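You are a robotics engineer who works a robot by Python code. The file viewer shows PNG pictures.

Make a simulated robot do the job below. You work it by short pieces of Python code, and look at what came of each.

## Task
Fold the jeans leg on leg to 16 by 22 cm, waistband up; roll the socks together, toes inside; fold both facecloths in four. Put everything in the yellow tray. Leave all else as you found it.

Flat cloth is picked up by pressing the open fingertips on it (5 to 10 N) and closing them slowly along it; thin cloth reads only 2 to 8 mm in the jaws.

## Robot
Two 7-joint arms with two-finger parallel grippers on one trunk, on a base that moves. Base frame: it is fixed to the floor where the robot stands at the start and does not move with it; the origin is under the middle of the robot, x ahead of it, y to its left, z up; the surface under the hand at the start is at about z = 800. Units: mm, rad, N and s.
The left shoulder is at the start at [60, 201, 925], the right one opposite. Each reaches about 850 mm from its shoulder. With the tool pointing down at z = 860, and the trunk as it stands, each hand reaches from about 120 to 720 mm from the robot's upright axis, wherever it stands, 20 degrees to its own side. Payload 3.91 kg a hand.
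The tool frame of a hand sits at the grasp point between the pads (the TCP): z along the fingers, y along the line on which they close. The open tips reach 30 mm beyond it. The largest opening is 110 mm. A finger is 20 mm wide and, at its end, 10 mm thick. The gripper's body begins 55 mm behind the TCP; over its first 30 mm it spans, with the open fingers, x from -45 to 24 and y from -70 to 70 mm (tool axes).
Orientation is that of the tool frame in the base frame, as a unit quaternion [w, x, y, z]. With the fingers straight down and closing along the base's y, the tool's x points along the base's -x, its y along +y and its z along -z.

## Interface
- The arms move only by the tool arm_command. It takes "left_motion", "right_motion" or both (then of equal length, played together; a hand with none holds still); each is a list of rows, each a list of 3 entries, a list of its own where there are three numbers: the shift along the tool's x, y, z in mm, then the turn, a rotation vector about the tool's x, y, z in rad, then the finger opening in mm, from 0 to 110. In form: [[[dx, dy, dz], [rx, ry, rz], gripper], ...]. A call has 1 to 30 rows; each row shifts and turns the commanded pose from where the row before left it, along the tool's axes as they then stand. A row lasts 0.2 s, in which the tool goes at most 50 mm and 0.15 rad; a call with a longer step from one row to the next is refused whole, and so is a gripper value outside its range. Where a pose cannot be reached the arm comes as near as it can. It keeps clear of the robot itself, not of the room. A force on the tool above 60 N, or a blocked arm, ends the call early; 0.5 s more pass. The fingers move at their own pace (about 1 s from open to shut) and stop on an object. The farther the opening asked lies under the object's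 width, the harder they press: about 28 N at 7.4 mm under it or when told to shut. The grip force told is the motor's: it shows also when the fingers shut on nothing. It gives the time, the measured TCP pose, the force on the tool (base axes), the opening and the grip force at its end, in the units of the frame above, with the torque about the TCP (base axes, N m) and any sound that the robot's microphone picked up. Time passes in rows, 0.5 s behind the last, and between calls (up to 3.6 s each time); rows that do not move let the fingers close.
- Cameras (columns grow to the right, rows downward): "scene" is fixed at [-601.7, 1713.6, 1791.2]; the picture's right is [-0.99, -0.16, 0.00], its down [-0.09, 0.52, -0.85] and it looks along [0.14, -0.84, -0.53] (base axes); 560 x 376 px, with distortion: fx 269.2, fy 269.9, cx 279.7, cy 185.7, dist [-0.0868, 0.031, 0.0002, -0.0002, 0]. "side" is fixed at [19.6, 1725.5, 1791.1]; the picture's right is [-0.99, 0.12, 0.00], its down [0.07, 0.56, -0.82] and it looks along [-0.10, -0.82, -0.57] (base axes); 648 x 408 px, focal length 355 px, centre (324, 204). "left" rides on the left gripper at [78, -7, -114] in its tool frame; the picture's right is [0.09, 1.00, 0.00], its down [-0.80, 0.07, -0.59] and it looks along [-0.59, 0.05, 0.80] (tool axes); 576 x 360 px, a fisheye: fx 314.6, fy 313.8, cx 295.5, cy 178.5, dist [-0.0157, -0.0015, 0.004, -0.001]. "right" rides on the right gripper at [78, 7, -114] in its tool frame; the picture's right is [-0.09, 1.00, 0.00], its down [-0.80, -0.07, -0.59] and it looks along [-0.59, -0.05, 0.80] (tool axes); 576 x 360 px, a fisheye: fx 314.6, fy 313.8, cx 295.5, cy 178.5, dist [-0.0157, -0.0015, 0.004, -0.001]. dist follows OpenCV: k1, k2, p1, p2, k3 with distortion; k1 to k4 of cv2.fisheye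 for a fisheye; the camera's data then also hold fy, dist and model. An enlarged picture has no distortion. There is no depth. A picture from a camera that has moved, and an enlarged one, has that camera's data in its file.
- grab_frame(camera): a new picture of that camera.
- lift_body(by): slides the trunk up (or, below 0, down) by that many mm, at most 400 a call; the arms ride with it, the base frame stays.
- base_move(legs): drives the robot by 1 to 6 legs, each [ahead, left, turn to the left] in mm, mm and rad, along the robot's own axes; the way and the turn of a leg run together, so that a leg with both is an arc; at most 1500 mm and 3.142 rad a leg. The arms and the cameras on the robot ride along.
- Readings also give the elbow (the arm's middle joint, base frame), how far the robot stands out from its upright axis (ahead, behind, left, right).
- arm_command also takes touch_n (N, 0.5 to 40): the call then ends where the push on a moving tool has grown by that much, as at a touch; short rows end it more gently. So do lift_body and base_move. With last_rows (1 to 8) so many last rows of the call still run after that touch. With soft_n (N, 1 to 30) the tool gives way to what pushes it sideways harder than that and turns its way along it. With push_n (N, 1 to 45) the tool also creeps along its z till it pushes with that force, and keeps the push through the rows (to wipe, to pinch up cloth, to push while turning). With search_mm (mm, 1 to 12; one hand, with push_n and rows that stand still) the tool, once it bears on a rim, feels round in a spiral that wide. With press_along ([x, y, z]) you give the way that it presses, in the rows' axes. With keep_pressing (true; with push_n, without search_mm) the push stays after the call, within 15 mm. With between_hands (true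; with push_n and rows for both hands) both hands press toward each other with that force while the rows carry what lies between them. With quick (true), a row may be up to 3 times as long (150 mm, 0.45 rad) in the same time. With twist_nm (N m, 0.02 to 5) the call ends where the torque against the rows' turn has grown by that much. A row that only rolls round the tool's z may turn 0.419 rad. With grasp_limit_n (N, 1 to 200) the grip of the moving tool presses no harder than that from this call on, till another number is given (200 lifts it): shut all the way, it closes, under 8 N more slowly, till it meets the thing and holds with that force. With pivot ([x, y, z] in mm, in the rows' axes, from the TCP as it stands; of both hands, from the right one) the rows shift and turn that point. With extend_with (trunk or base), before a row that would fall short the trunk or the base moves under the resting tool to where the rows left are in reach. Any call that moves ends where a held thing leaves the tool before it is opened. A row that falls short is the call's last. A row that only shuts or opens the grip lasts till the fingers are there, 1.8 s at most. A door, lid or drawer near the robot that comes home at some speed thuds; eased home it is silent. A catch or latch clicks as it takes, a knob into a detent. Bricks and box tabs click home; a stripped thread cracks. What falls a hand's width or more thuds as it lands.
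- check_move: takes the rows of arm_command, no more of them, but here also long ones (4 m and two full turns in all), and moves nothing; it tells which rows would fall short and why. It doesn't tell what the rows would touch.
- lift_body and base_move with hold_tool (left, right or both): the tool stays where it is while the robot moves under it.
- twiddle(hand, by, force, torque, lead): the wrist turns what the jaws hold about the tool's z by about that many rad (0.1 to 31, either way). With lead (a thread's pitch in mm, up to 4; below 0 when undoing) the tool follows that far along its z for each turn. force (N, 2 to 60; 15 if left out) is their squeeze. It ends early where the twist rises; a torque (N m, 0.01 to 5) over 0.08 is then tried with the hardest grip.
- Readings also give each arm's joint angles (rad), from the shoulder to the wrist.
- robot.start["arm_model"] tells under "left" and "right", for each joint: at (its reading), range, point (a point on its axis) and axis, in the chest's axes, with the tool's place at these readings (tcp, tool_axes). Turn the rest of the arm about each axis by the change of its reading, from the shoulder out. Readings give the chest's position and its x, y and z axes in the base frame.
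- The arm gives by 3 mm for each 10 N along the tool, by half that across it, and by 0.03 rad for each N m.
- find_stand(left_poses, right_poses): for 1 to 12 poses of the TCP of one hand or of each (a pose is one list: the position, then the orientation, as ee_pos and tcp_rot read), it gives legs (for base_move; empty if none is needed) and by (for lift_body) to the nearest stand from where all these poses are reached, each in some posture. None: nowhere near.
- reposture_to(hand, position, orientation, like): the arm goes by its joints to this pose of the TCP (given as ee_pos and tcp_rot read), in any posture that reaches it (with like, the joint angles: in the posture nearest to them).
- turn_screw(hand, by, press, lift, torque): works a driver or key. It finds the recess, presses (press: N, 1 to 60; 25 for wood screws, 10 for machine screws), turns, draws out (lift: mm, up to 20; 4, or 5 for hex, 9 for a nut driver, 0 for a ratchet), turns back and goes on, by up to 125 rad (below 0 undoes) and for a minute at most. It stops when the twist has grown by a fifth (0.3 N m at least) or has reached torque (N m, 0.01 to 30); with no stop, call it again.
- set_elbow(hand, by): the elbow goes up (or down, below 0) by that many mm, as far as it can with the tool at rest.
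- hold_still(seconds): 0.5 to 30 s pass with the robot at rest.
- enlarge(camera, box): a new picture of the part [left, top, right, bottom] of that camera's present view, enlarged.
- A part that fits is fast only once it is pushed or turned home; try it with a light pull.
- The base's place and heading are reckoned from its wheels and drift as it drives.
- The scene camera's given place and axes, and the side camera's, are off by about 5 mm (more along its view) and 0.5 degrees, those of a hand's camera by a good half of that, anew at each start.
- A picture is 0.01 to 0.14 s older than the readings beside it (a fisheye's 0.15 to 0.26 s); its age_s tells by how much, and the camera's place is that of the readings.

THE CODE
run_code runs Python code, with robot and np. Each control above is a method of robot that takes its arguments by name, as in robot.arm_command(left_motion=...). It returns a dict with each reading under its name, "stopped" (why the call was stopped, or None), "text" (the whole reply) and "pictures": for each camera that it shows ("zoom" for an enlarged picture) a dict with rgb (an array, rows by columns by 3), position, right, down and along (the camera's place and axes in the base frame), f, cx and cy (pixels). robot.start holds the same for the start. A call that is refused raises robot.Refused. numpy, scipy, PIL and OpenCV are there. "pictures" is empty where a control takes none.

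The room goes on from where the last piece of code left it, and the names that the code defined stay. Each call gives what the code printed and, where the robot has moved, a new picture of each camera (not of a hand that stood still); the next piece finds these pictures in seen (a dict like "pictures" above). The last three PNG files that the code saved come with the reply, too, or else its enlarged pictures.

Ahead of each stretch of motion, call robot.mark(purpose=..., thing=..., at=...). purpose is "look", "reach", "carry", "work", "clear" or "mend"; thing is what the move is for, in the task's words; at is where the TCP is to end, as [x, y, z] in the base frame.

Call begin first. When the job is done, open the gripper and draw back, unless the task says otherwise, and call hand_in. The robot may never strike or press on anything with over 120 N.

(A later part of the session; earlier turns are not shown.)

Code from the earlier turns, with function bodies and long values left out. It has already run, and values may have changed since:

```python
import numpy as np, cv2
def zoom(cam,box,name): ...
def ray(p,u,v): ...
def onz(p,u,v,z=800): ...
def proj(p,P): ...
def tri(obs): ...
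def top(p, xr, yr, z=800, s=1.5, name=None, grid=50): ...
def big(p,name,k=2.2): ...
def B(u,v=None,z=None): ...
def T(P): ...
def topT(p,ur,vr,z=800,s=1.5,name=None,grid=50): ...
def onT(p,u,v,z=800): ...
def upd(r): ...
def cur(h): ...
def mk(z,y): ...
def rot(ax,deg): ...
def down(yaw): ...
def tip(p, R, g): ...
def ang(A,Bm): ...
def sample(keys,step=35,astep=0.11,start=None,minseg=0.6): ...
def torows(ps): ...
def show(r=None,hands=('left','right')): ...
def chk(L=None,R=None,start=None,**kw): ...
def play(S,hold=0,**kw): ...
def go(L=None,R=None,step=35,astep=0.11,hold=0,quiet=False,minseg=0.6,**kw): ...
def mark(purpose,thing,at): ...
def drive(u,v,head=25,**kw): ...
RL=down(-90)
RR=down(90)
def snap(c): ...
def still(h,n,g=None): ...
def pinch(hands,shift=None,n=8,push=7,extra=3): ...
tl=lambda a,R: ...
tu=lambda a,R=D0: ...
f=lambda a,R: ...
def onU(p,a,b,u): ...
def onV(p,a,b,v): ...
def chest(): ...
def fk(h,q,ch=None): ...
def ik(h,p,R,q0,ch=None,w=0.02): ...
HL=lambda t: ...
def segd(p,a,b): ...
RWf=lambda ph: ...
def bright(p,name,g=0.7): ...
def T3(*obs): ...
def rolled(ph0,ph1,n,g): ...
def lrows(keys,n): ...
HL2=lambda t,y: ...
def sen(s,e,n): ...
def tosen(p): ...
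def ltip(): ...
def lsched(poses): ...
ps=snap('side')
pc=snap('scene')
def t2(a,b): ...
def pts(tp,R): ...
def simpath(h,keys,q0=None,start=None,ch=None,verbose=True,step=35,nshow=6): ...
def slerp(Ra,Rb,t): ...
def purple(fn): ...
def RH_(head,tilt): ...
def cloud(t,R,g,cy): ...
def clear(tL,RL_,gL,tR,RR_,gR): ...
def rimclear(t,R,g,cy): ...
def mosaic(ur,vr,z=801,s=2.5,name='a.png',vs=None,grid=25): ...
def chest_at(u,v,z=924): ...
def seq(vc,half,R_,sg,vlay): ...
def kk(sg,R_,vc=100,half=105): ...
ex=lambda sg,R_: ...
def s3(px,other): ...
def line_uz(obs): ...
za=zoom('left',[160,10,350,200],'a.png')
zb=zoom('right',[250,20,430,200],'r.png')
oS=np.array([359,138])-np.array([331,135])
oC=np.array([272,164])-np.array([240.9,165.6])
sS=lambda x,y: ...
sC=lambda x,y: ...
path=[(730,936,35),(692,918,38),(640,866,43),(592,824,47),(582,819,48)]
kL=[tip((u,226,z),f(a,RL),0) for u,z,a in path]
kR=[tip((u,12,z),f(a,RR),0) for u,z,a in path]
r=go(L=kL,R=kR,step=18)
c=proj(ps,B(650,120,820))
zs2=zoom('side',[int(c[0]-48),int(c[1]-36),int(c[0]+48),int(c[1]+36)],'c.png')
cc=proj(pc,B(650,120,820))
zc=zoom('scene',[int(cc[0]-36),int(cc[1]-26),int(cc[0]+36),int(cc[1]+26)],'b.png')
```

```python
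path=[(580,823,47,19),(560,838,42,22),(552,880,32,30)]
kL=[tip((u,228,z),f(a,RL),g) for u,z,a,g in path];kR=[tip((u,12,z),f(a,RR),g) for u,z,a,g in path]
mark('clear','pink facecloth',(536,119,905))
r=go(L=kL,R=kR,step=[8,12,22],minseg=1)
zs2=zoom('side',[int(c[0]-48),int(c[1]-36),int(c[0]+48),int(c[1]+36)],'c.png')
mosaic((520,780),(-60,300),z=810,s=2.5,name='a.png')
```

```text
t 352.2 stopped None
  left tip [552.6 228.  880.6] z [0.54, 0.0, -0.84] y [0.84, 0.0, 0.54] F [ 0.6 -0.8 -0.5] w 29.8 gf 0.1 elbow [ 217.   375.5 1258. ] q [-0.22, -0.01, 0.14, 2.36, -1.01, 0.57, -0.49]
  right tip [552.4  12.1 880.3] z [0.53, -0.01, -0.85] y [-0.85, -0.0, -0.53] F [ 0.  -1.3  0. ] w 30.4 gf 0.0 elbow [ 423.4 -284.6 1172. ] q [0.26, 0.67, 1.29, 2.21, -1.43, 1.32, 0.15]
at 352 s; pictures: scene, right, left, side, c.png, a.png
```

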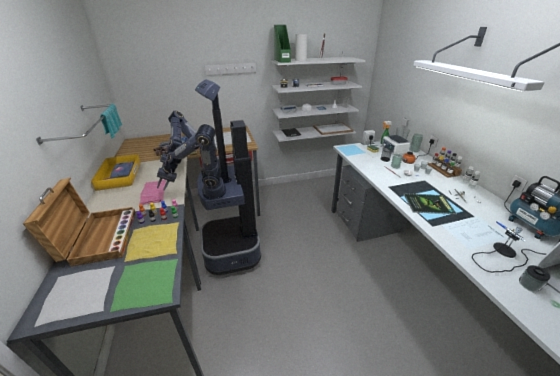

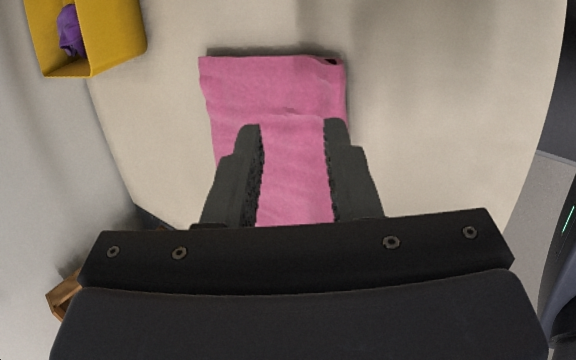

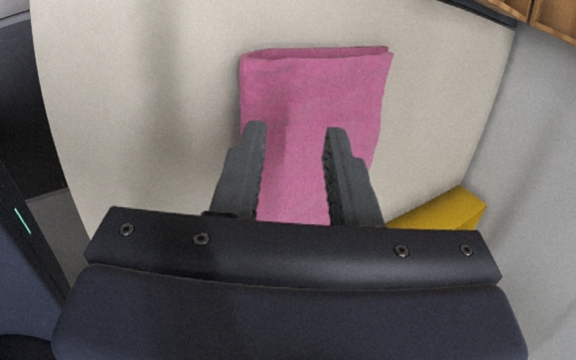

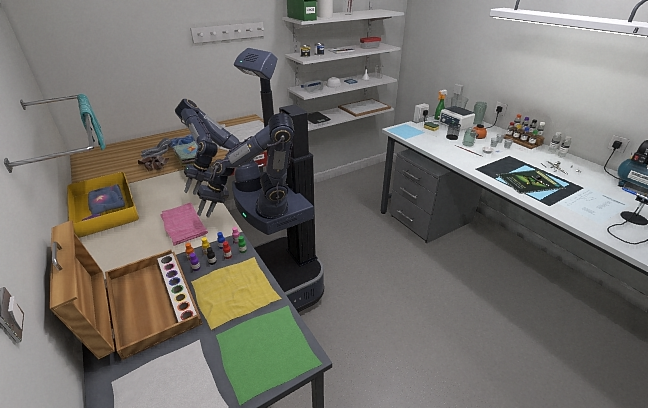

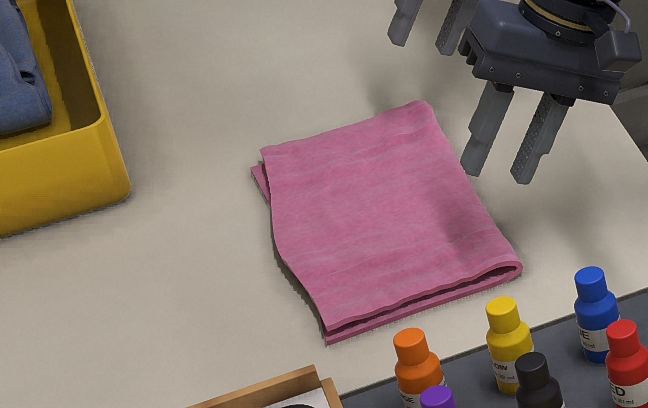

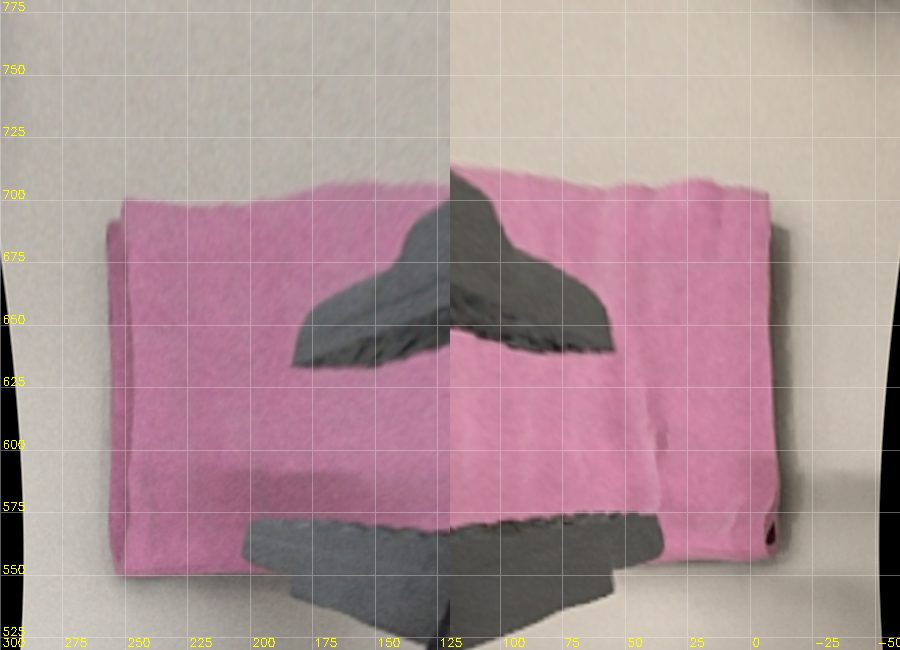

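```python
RP=tu(-7)
kL=[tip((540,340,935),f(32,RL),40),tip((530,400,955),f(32,RL),50),tip((528,410,960),f(32,RL),56)]
kR=[tip((585,110,885),slerp(cur('right')[1],RP,.6),42),tip((622,222,852),RP,52),tip((625,232,818),RP,52)]
S=sample({'left':kL,'right':kR},[35,35,16])
print([clear(p+30*R[:,2],R,g,p2+30*R2[:,2],R2,g2)[0] for (p,R,g),(p2,R2,g2) in zip(S['left'],S['right'])])
chk(L=kL,R=kR)
mark('reach','pink facecloth',(625,235,838))
r=go(L=kL,R=kR,step=[35,35,16])
r=upd(robot.arm_command(right_motion=still('right',7),push_n=7));show(r,['right'])
zb=zoom('right',[160,30,420,220],'b.png')
za=zoom('left',[170,20,430,220],'a.png')
```

```text
[123, 117, 109, 102, 95, 89, 83, 81, 79, 78, 78, 81, 80, 73, 68, 69, 68, 68]
16 rows: every row is in reach
t 356.7 stopped None
  left tip [528.7 409.4 959.3] z [0.53, -0.0, -0.85] y [0.85, 0.0, 0.53] F [ 0.3 -0.5  0. ] w 55.8 gf 0.0 elbow [  98.5  391.  1226. ] q [-0.21, -0.38, -0.39, 2.11, -0.45, 0.8, -1.65]
  right tip [625.1 232.  818.5] z [-0.0, -0.12, -0.99] y [0.0, 0.99, -0.12] F [ 0.  -0.4 -0.3] w 51.1 gf 0.1 elbow [ 513.2  -33.  1068. ] q [-0.47, 1.33, 0.86, 0.93, -1.08, 1.63, 1.21]
t 358.2 stopped None
  right tip [624.6 230.9 805.5] z [-0.0, -0.11, -0.99] y [-0.0, 0.99, -0.11] F [-0.3 -0.4  7.8] w 51.1 gf 0.1 elbow [ 516.4  -35.6 1064. ] q [-0.45, 1.33, 0.85, 0.96, -1.08, 1.6, 1.22]
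at 358 s; pictures: scene, right, left, side, b.png, a.png
```

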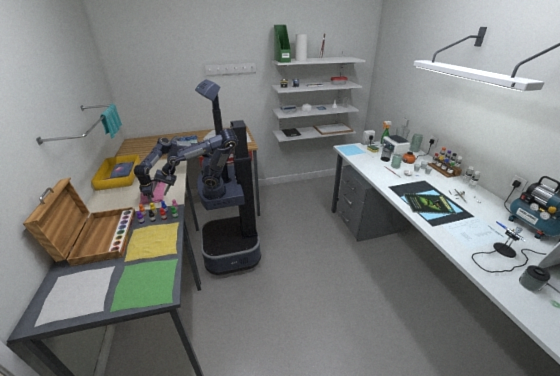

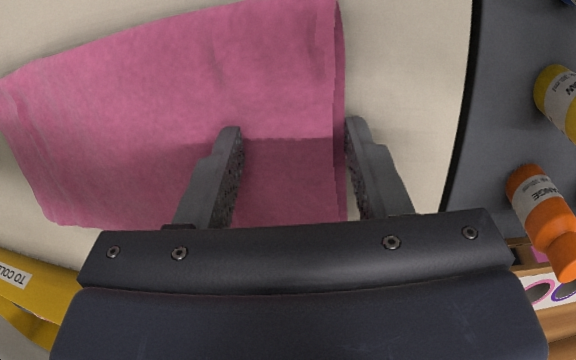

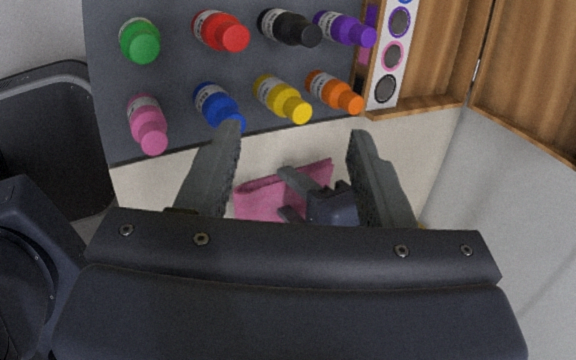

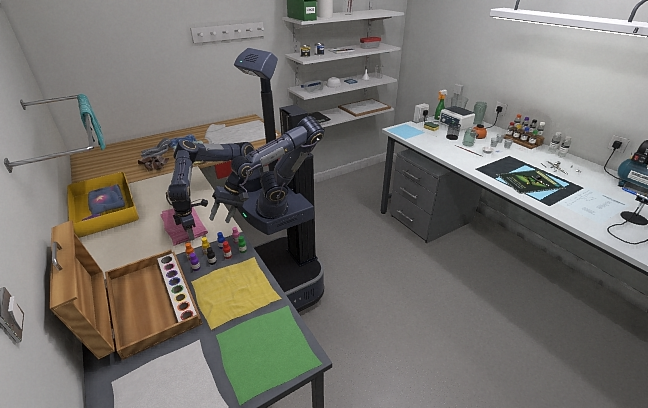

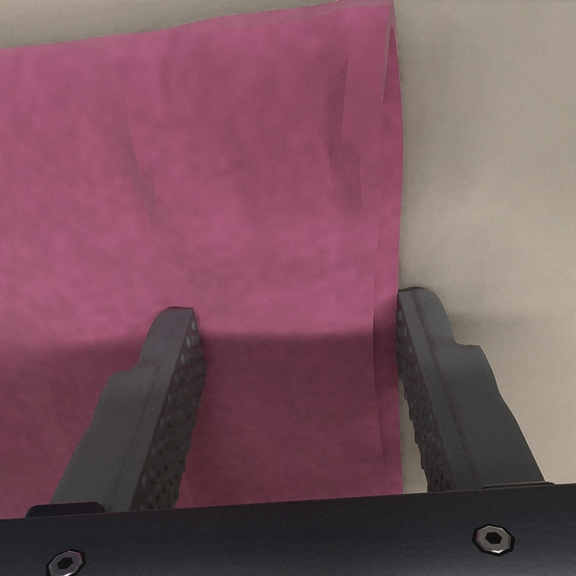

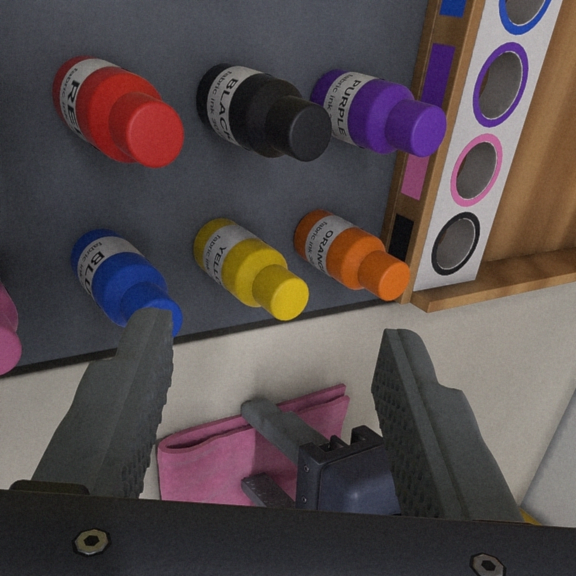

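```python
mark('work','pink facecloth',(625,20,840))
r=pinch(['right'],{'right':(0,-17,0)})
p,R,_=cur('right');t0=p+30*R[:,2]
r=go(R=[tip(t0+[0,-8,22],tu(-3),0),tip(t0+[0,-38,62],tu(6),0)],step=18)
c=proj(ps,B(625,150,840));zs2=zoom('side',[int(c[0]-42),int(c[1]-32),int(c[0]+42),int(c[1]+32)],'c.png')
zb=zoom('right',[100,0,460,220],'b.png')
```

```text
t 360.6 stopped None
  right tip [624.8 214.3 805.2] z [-0.0, -0.11, -0.99] y [-0.0, 0.99, -0.11] F [-0.4  1.1  6.5] w 8.6 gf 15.6 elbow [ 519.5  -52.5 1070. ] q [-0.41, 1.3, 0.84, 1.03, -1.08, 1.58, 1.23]
t 362.1 stopped None
  right tip [624.8 175.4 864.4] z [0.0, 0.1, -0.99] y [0.01, 0.99, 0.1] F [-0.1 -0.5 -0.4] w 8.2 gf 13.0 elbow [ 516.1 -142.5 1105. ] q [-0.19, 1.1, 0.98, 1.27, -1.0, 1.46, 1.23]
at 362 s; pictures: scene, right, side, c.png, b.png
```

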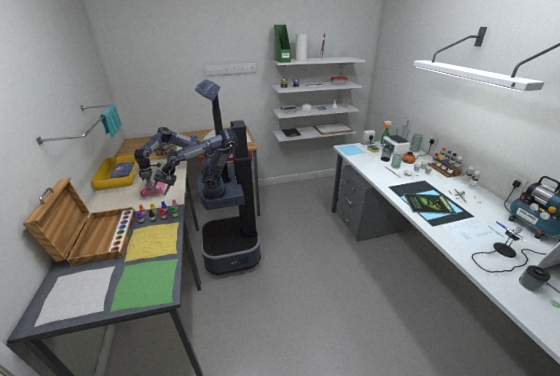

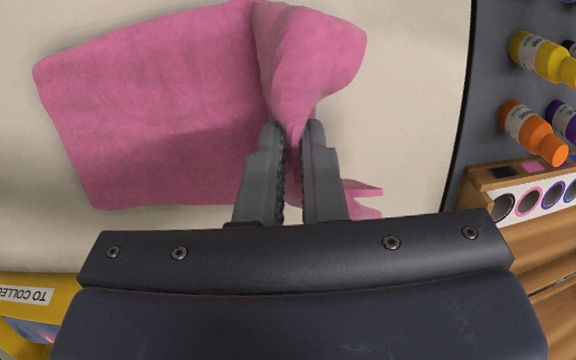

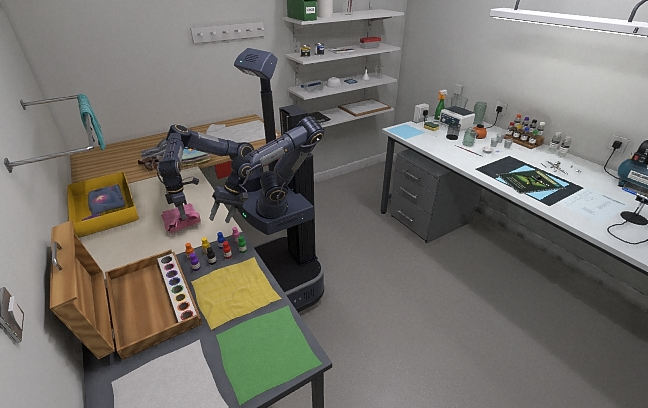

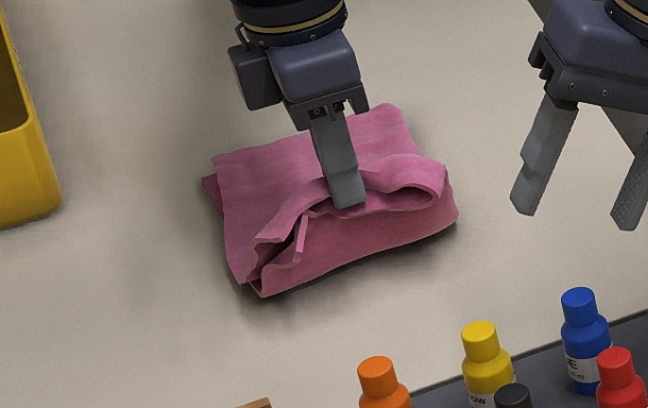

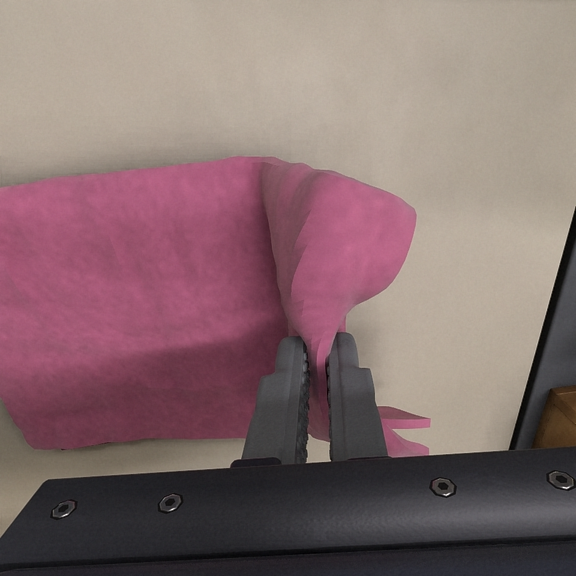

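```python
keys=[tip((625,128,884),tu(22),0),tip((626,78,866),tu(39),0),tip((627,42,836),tu(49),0)]
r=go(R=keys,step=18,grasp_limit_n=200)
c=proj(ps,B(625,70,830));zs2=zoom('side',[int(c[0]-36),int(c[1]-26),int(c[0]+36),int(c[1]+26)],'c.png')
cc=proj(pc,B(625,70,830));zc=zoom('scene',[int(cc[0]-27),int(cc[1]-19),int(cc[0]+27),int(cc[1]+19)],'a.png')
zb=zoom('right',[100,0,460,220],'b.png')
```

```text
t 365.3 stopped None
  right tip [626.8  41.9 835.6] z [0.0, 0.75, -0.66] y [-0.0, 0.66, 0.75] F [ 0.2 -0.9  0.1] w 7.3 gf 11.3 elbow [ 446.4 -391.3  988. ] q [0.76, 1.18, 1.36, 1.79, -0.84, 0.91, 0.75]
at 365 s; pictures: scene, right, side, c.png, a.png, b.png
```

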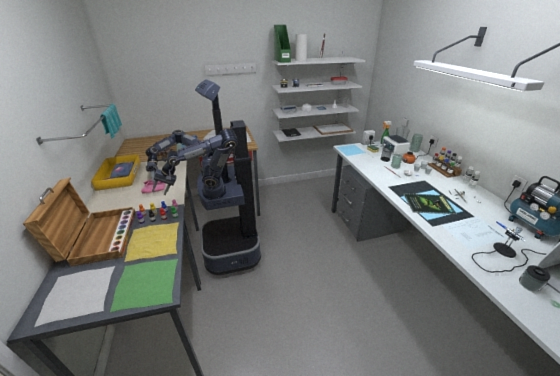

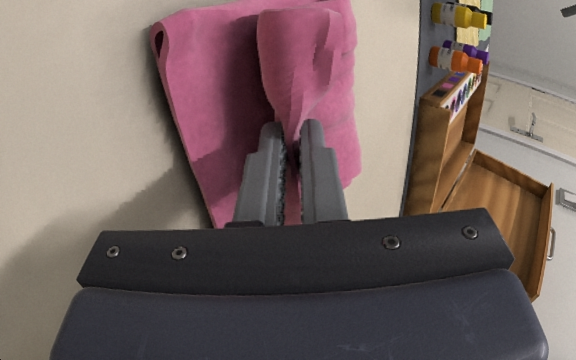

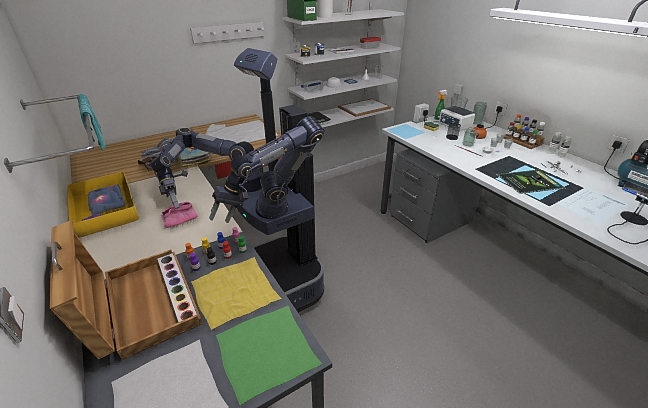

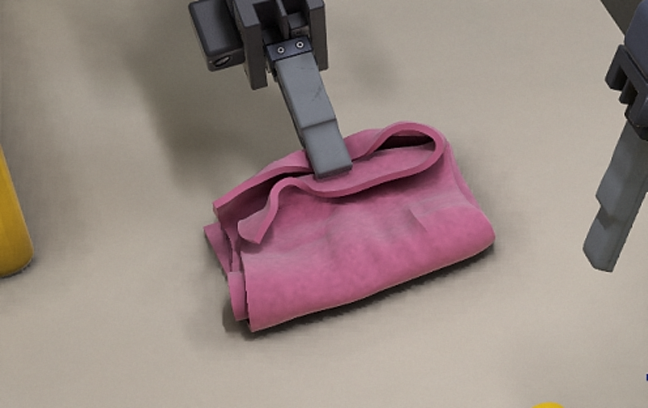

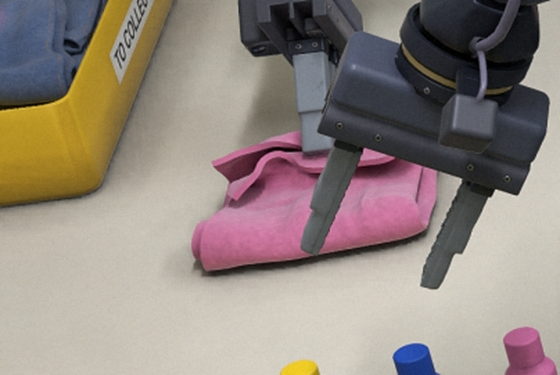

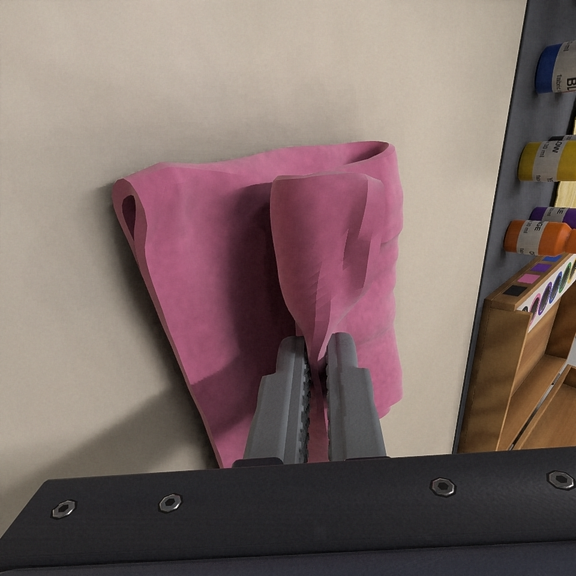

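```python
print('bottom edge',onT(zb,113,190,806),onT(zb,213,458,806))
print('spine',T3((zb,392,145),(zs2,495-24,245-26)),onT(zb,392,148,818),onT(zb,402,395,822))
p,R,g=cur('right');Pt=p+30*R[:,2]+R[:,1]*(3.6+10);print(Pt,proj(zs2,B(Pt)))
oS=np.array([334,172])-proj(zs2,B(Pt));print(oS)
for n,b in [('spine near',(495,246)),('spine far',(252,330))]: print(n,onT(zs2,*(np.array(b)-oS),812))
print('flap edge mid',[onT(zs2,*(np.array((345,190))-oS),z).round(0) for z in (830,840)])
```

```text
bottom edge [558.9  -6.7 806. ] [668.4  -5.2 806. ]
spine ([557.0, 115.0, 823.0], [2.0, 2.0]) [560.8 122.6 818. ] [709.2 136.1 822. ]
[626.7  50.8 845.9] [310.5 171.2]
[23.5  0.8]
spine near [559.7 124.9 812. ]
spine far [697.8 132.5 812. ]
flap edge mid [array([624.,  48., 830.]), array([625.,  64., 840.])]
at 365 s; pictures: none, as the robot has not moved
```

```python
Rr=tu(49)
keys=[tip((627,34,835),Rr,0),tip((627,30,839),Rr,22),tip((627,12,841),Rr,28),tip((627,-22,843),Rr,30),tip((627,-45,862),tu(40),40)]
mark('clear','pink facecloth',(627,-64,885))
r=go(R=keys,step=[8,6,9,14,20],minseg=1)
zs2=zoom('side',[int(c[0]-36),int(c[1]-26),int(c[0]+36),int(c[1]+26)],'c.png')
zb=zoom('right',[190,0,500,220],'b.png')
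```

```text
t 367.3 stopped None
  right tip [627.6 -45.4 861.8] z [0.0, 0.65, -0.76] y [0.0, 0.76, 0.65] F [ 0.3 -0.9  0.1] w 40.3 gf 0.1 elbow [ 404.2 -415.8 1023. ] q [0.89, 1.04, 1.45, 1.73, -0.78, 1.15, 0.68]
at 367 s; pictures: scene, right, side, c.png, b.png
```

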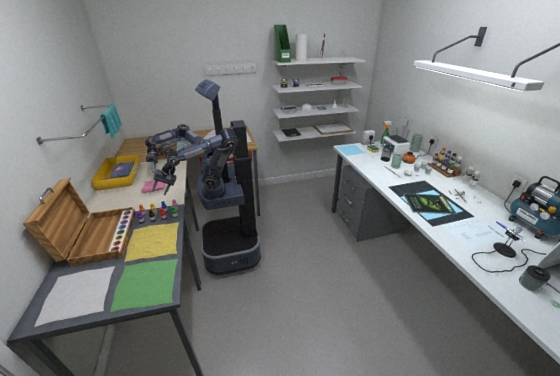

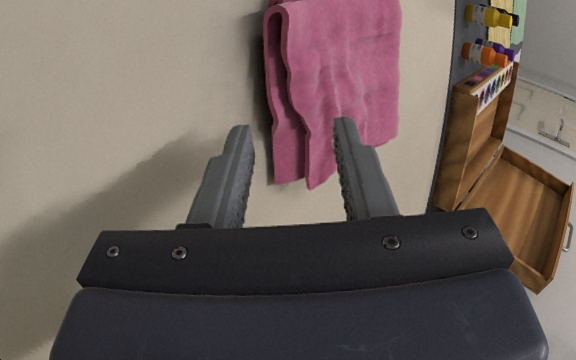

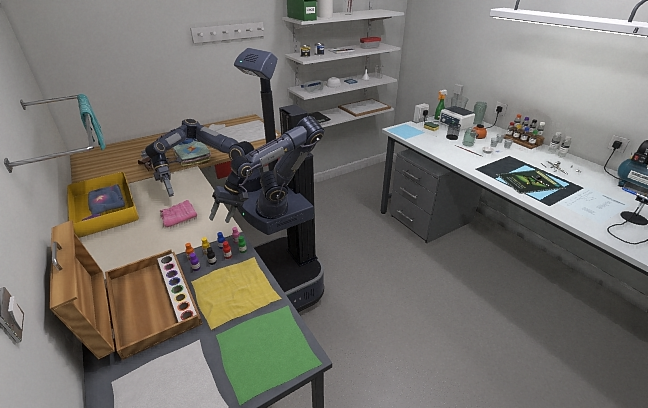

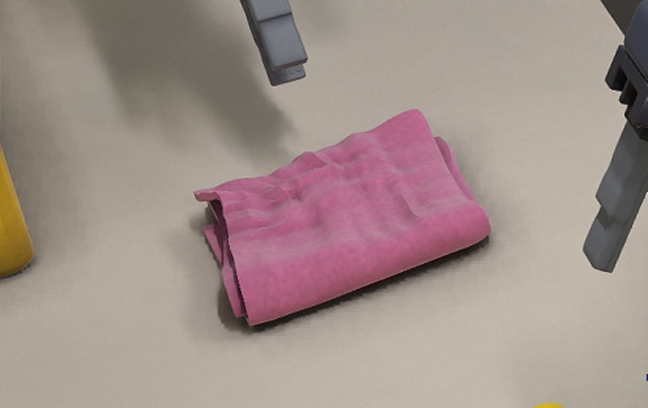

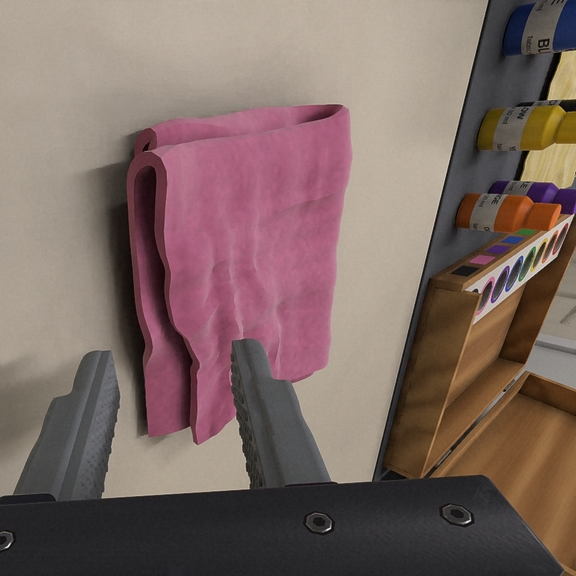

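```python
sS=lambda x,y:(zs2,x-oS[0],y-oS[1])
print('top near corner',T3((zb,150,152),sS(418,110)))
print('top far corner',T3((zb,197,443),sS(194,192)))
print('bottom near corner',onT(zb,147,130,812),onT(zb,147,130,806))
print('layer3 far corner',[onT(zb,149,436,z).round(0) for z in (805,812,818)])
print('spine near',T3((zb,345,108),sS(491,230)),'spine far',T3((zb,327,365),sS(248,318)))
for z in (812,818): print('layer3 edge',onT(zb,130,220,z),onT(zb,146,350,z))
```

```text
top near corner ([564.0, -21.0, 827.0], [0.4, 0.4])
top far corner ([702.0, -8.0, 825.0], [2.8, 2.8])
bottom near corner [558.1  -9.7 812. ] [558.4  -5.2 806. ]
layer3 far corner [array([701., -26., 805.]), array([695., -31., 812.]), array([690., -34., 818.])]
spine near ([560.0, 115.0, 817.0], [1.3, 1.3]) spine far ([704.0, 122.0, 819.0], [7.8, 7.8])
layer3 edge [587.4 -23.2 812. ] [645.5 -24.5 812. ]
layer3 edge [586.  -27.2 818. ] [642.  -28.5 818. ]
at 367 s; pictures: none, as the robot has not moved
```

```python
keys=[tip((631,-18,828),tu(34),56),tip((631,-4,824),tu(33),56),tip((631,13,823.5),tu(32),56),tip((631,19,815),tu(11),56)]
mark('reach','pink facecloth',(631,13,838))
r=go(R=keys,step=[18,10,8,8],astep=0.09)
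zb0=zoom('right',[190,0,500,220],'a.png')
r=upd(robot.arm_command(right_motion=still('right',6),push_n=9));show(r,['right'])
zs2=zoom('side',[int(c[0]-36),int(c[1]-26),int(c[0]+36),int(c[1]+26)],'c.png')
zb=zoom('right',[190,0,500,220],'b.png')
```

```text
t 370.0 stopped None
  right tip [630.9  19.5 815. ] z [-0.0, 0.19, -0.98] y [-0.01, 0.98, 0.19] F [ 0.2 -0.5  0.3] w 56.0 gf 0.1 elbow [ 482.8 -296.8 1090. ] q [0.34, 0.96, 1.09, 1.66, -1.02, 1.26, 1.05]
t 371.4 stopped None
  right tip [630.7  21.  807.1] z [-0.0, 0.19, -0.98] y [-0.01, 0.98, 0.19] F [-0.5 -3.1 10.2] w 56.0 gf 0.4 elbow [ 484.6 -295.4 1087. ] q [0.34, 0.97, 1.07, 1.67, -1.03, 1.25, 1.05]
at 371 s; pictures: scene, right, side, a.png, c.png, b.png
```

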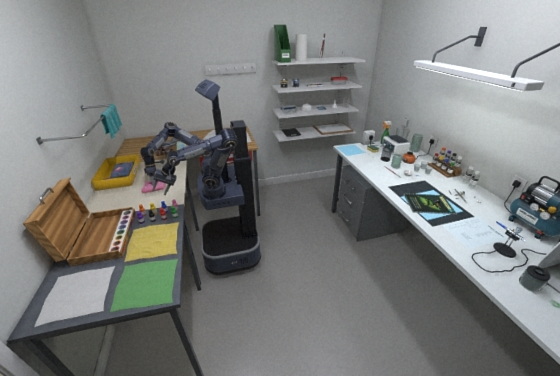

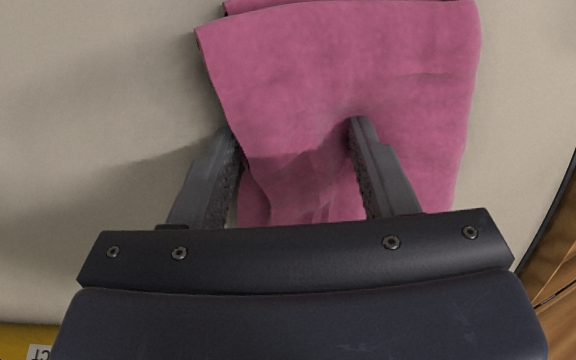

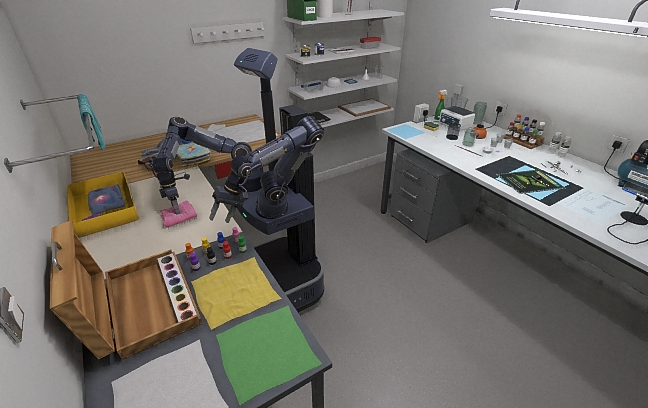

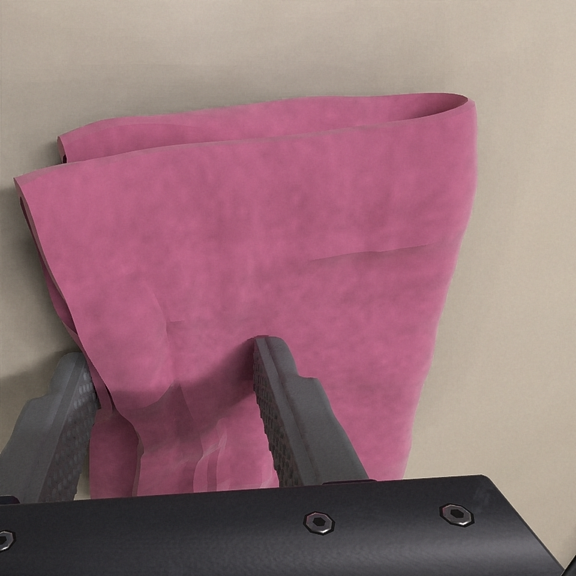

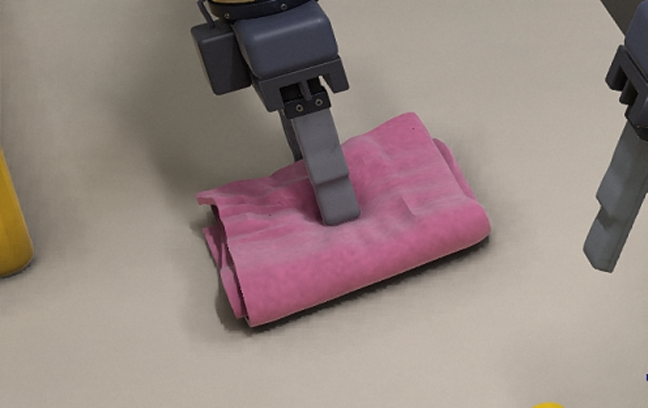

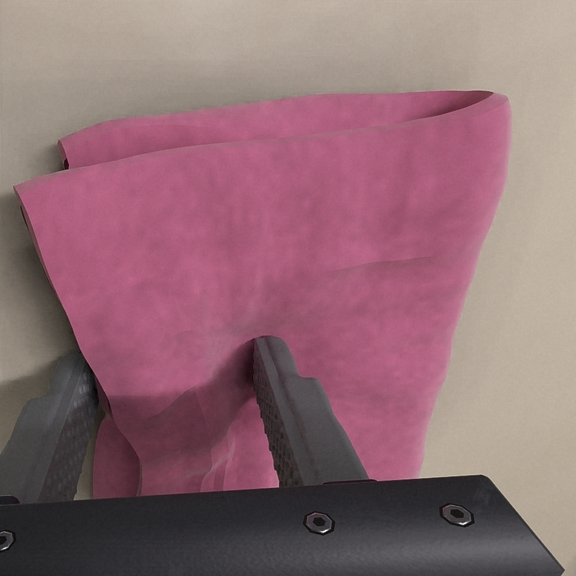

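```python
mark('carry','pink facecloth',(868,-125,862))
r=pinch(['right'],{'right':(0,16,0)},push=9)
p,R,_=cur('right');t0=p+30*R[:,2]
r=go(R=[tip(t0+[0,6,22],tu(13),0),tip(t0+[0,22,58],tu(17),0)],step=14)
c=proj(ps,B(630,60,840));zs2=zoom('side',[int(c[0]-36),int(c[1]-26),int(c[0]+36),int(c[1]+26)],'c.png')
zb=zoom('right',[150,0,460,220],'b.png')
```

```text
t 373.8 stopped None
  right tip [631.1  37.1 809.2] z [-0.0, 0.19, -0.98] y [-0.01, 0.98, 0.19] F [-0.7 -3.1  9.3] w 17.6 gf 26.2 elbow [ 491.4 -283.2 1088. ] q [0.29, 0.99, 1.06, 1.64, -1.03, 1.25, 1.07]
t 375.3 stopped None
  right tip [630.6  60.  863.7] z [0.0, 0.29, -0.96] y [0.01, 0.96, 0.29] F [ 0.3 -0.6 -0.2] w 16.2 gf 22.2 elbow [ 482.9 -284.8 1101. ] q [0.29, 0.94, 1.16, 1.6, -0.94, 1.27, 1.07]
at 375 s; pictures: scene, right, side, c.png, b.png
```

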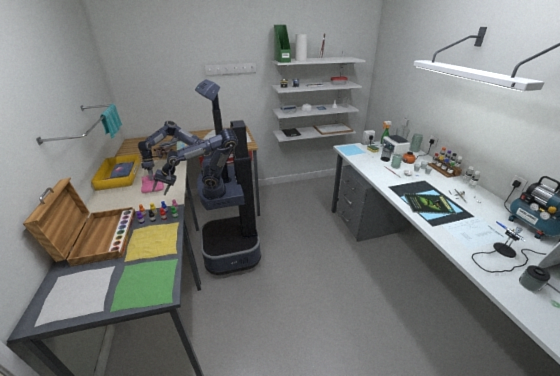

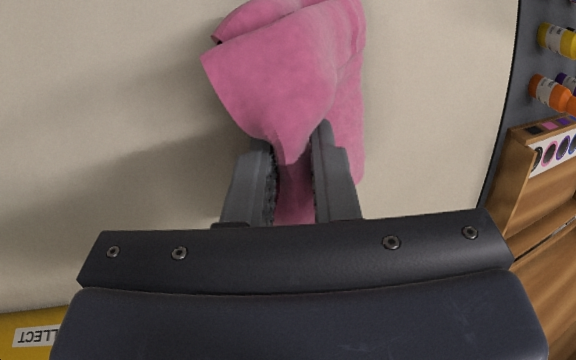

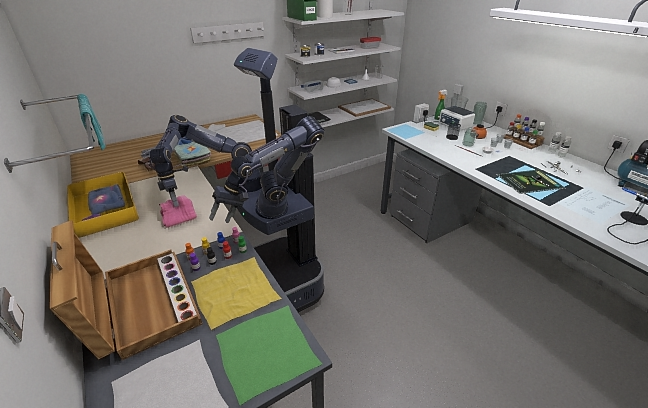

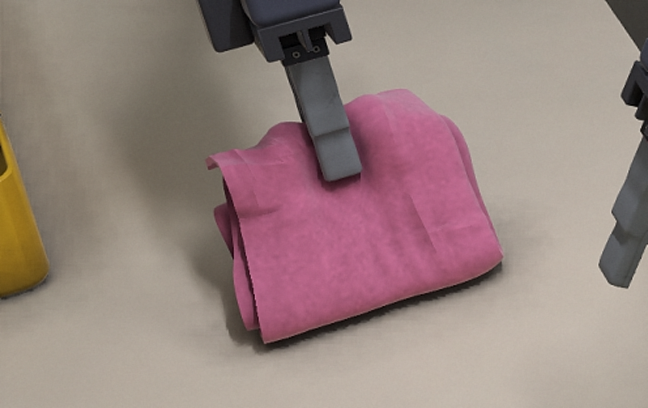

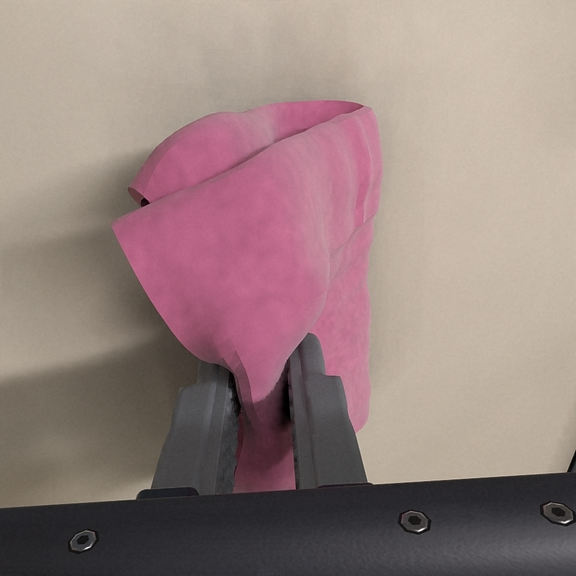

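```python
kR=[tip((638,72,925),tu(30),0),tip((655,40,990),tu(52),0)]
kL=[tip((570,320,985),f(40,RL),56),tip((610,235,1000),f(45,RL),56)]
S=sample({'left':kL,'right':kR},25)
print([clear(p+30*R[:,2],R,g,p2+30*R2[:,2],R2,g2)[0] for (p,R,g),(p2,R2,g2) in zip(S['left'],S['right'])])
r=go(L=kL,R=kR,step=25)
drive(230,-58)
c=proj(ps,B(760,-60,930));zs2=zoom('side',[int(c[0]-42),int(c[1]-30),int(c[0]+42),int(c[1]+30)],'c.png')
cc=proj(pc,B(760,-60,930));zc=zoom('scene',[int(cc[0]-33),int(cc[1]-23),int(cc[0]+33),int(cc[1]+23)],'a.png')
pl=snap('left');pr=snap('right');big(pl,'l.png',2)
```

```text
[284, 263, 243, 223, 202, 187, 179, 177, 177]
t 378.3 stopped None
  left tip [609.9 235.9 998.7] z [0.71, 0.0, -0.71] y [0.71, 0.0, 0.71] F [ 0.7 -0.8 -0.2] w 55.8 gf 0.1 elbow [ 179.7  380.6 1253. ] q [-0.16, -0.12, 0.24, 2.13, -0.9, 0.66, -0.71]
  right tip [655.2  39.1 989.7] z [-0.0, 0.79, -0.61] y [-0.0, 0.61, 0.79] F [ 0.3 -0.9 -0.3] w 15.1 gf 19.1 elbow [ 451.1 -367.1 1047. ] q [0.64, 1.02, 1.56, 1.51, -0.64, 1.18, 0.79]
base [227.5 -58.7   0. ] 24.6371851906254
t 380.0 stopped None
  left tip [678.9 114.3 998.6] z [0.71, -0.0, -0.71] y [0.71, -0.01, 0.71] F [ 0.6 -1.1 -0.2] w 55.8 gf 0.0 elbow [ 250.1  261.8 1253. ] q [-0.16, -0.12, 0.24, 2.12, -0.9, 0.66, -0.71]
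  right tip [723.  -82.8 989.5] z [0.01, 0.79, -0.61] y [0.0, 0.61, 0.79] F [ 0.5 -0.5 -0.5] w 15.1 gf 19.3 elbow [ 515.3 -487.4 1047. ] q [0.64, 1.02, 1.56, 1.51, -0.64, 1.18, 0.79]
at 380 s; pictures: scene, right, left, side, c.png, a.png, l.png
```

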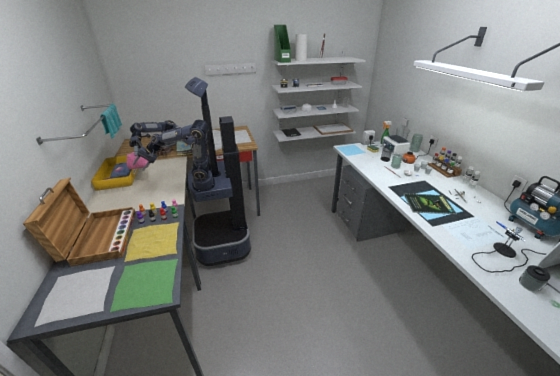

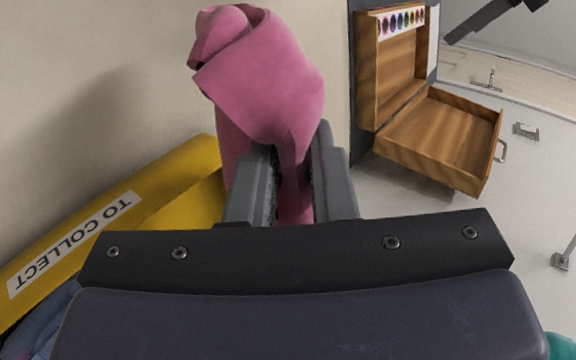

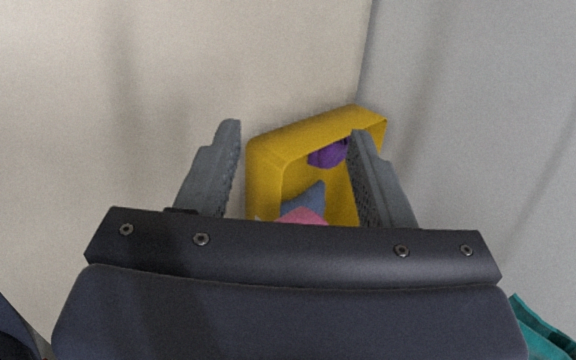

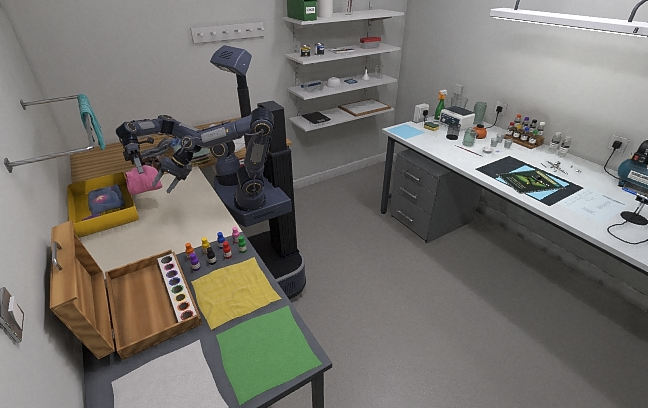

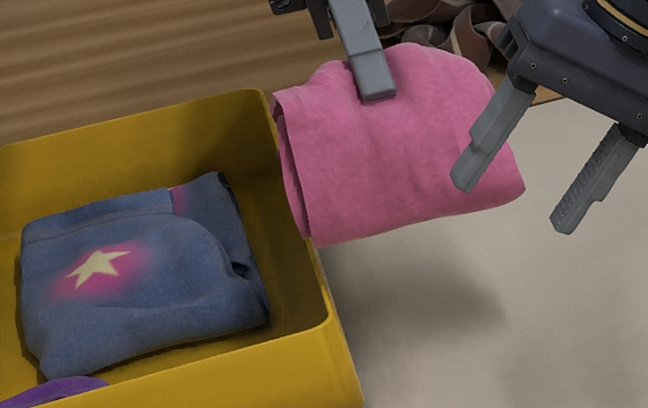

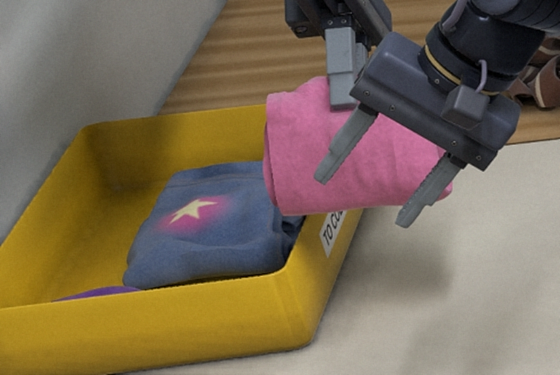

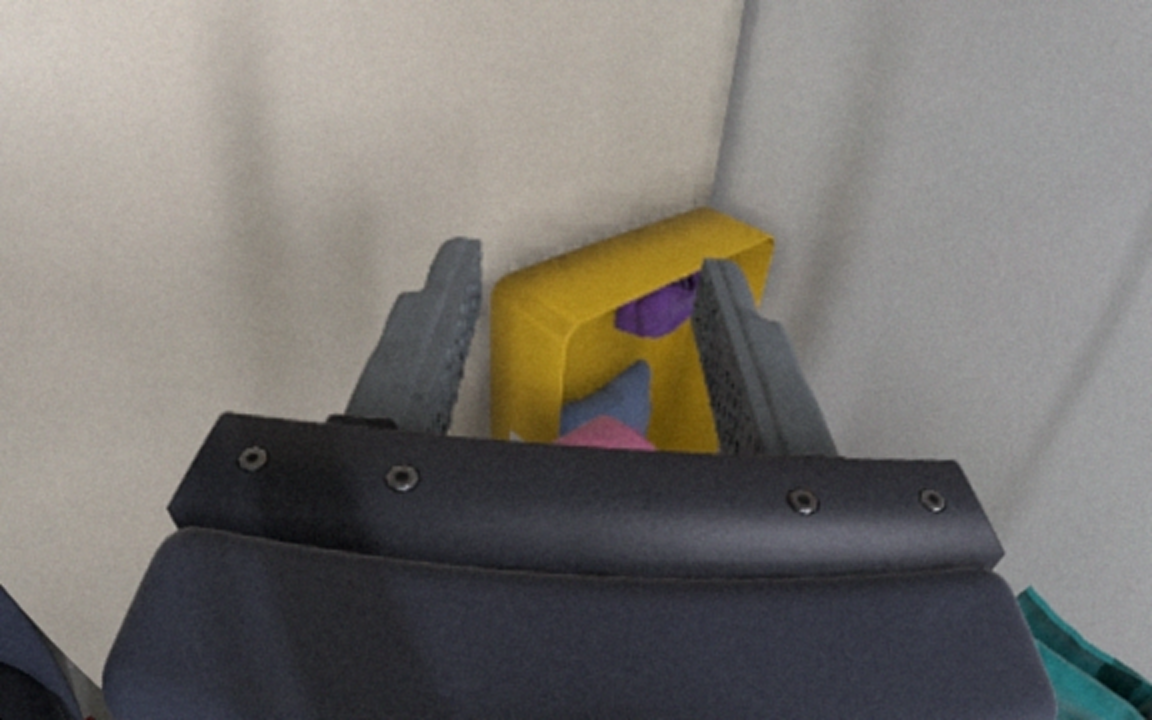

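```python
print('rim FL (left cam)',onT(pl,568/2,326/2,878),'BL',onT(pl,773/2,238/2,878),'front rim',onT(pl,562/2,430/2,878))
print('teal FL',[onT(pl,1031/2,588/2,z).round(0) for z in (1150,1165)])
p,R,g=cur('right');Pt=p+30*R[:,2]+R[:,1]*(7.5+10)
oS=np.array([381,97])-proj(zs2,B(Pt));oC=np.array([345,107])-proj(zc,B(Pt));print(oS,oC)
sS=lambda x,y:(zs2,x-oS[0],y-oS[1]);sC=lambda x,y:(zc,x-oC[0],y-oC[1])
print('rim FL',T3(sS(328,318),sC(283,270),(pl,568/2,326/2)))
print('pack far bottom',T3(sS(313,246),sC(282,214)),'near bottom',T3(sS(524,190),sC(452,195),(pr,245/2,3)))
for z in (900,915,930): print(z,onT(zs2,313-oS[0],246-oS[1],z),onT(zs2,524-oS[0],190-oS[1],z))
```

```text
rim FL (left cam) [792.5 -15.1 878. ] BL [1035.1  -22.4  878. ] front rim [ 794.  -100.7  878. ]
teal FL [array([ 753.,   40., 1150.]), array([ 801.,   -2., 1165.])]
[27.1  6.7] [36.  -1.7]
rim FL ([795.0, -18.0, 881.0], [3.3, 1.2, 4.6])
pack far bottom ([791.0, -48.0, 922.0], [0.7, 0.7]) near bottom ([654.0, -109.0, 891.0], [1.5, 15.9, 16.8])
900 [791.8 -89.3 900. ] [655.8 -89.9 900. ]
915 [791.  -61.6 915. ] [657.4 -62.2 915. ]
930 [790.3 -33.9 930. ] [658.9 -34.5 930. ]
at 380 s; pictures: none, as the robot has not moved
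```

```python
keys=[tip((790,-80,972),tu(61),0),tip((872,-76,966),tu(61),0),tip((880,-68,925),tu(57),0),tip((877,-64,890),tu(52),0),tip((875,-92,860),tu(47),0),tip((875,-112,840),tu(43),0)]
S=sample({'right':keys},25)
print([rimclear(p+30*R[:,2],R,15,7) for p,R,g in S['right']])
mark('carry','pink facecloth',keys[-1][0])
r=go(R=keys,step=[30,30,18,14,12,10])
c=proj(ps,B(880,-100,840));zs2=zoom('side',[int(c[0]-36),int(c[1]-26),int(c[0]+36),int(c[1]+26)],'c.png')
zb=zoom('right',[150,0,480,220],'b.png');bright(zb,'b.png',0.6)
za=zoom('left',[240,110,390,230],'a.png');bright(za,'a.png',0.6)
```

```text
[[None, None, None], [972, None, None], [960, None, 1161], [952, None, 1147], [963, None, 1145], [1019, None, 1144], [1017, None, 1142], [1007, None, 1135], [983, None, 1115], [964, None, 1102], [950, None, 1092], [938, None, 1083], [926, None, 1075]]
t 384.0 stopped None
  right tip [ 875.3 -111.9  839.8] z [-0.0, 0.68, -0.73] y [0.0, 0.73, 0.68] F [ 0.5 -0.7  0. ] w 14.6 gf 18.2 elbow [ 592.6 -402.1  977. ] q [0.36, 1.32, 1.3, 0.86, -0.83, 1.37, 0.4]
at 384 s; pictures: scene, right, side, c.png, b.png, a.png
```

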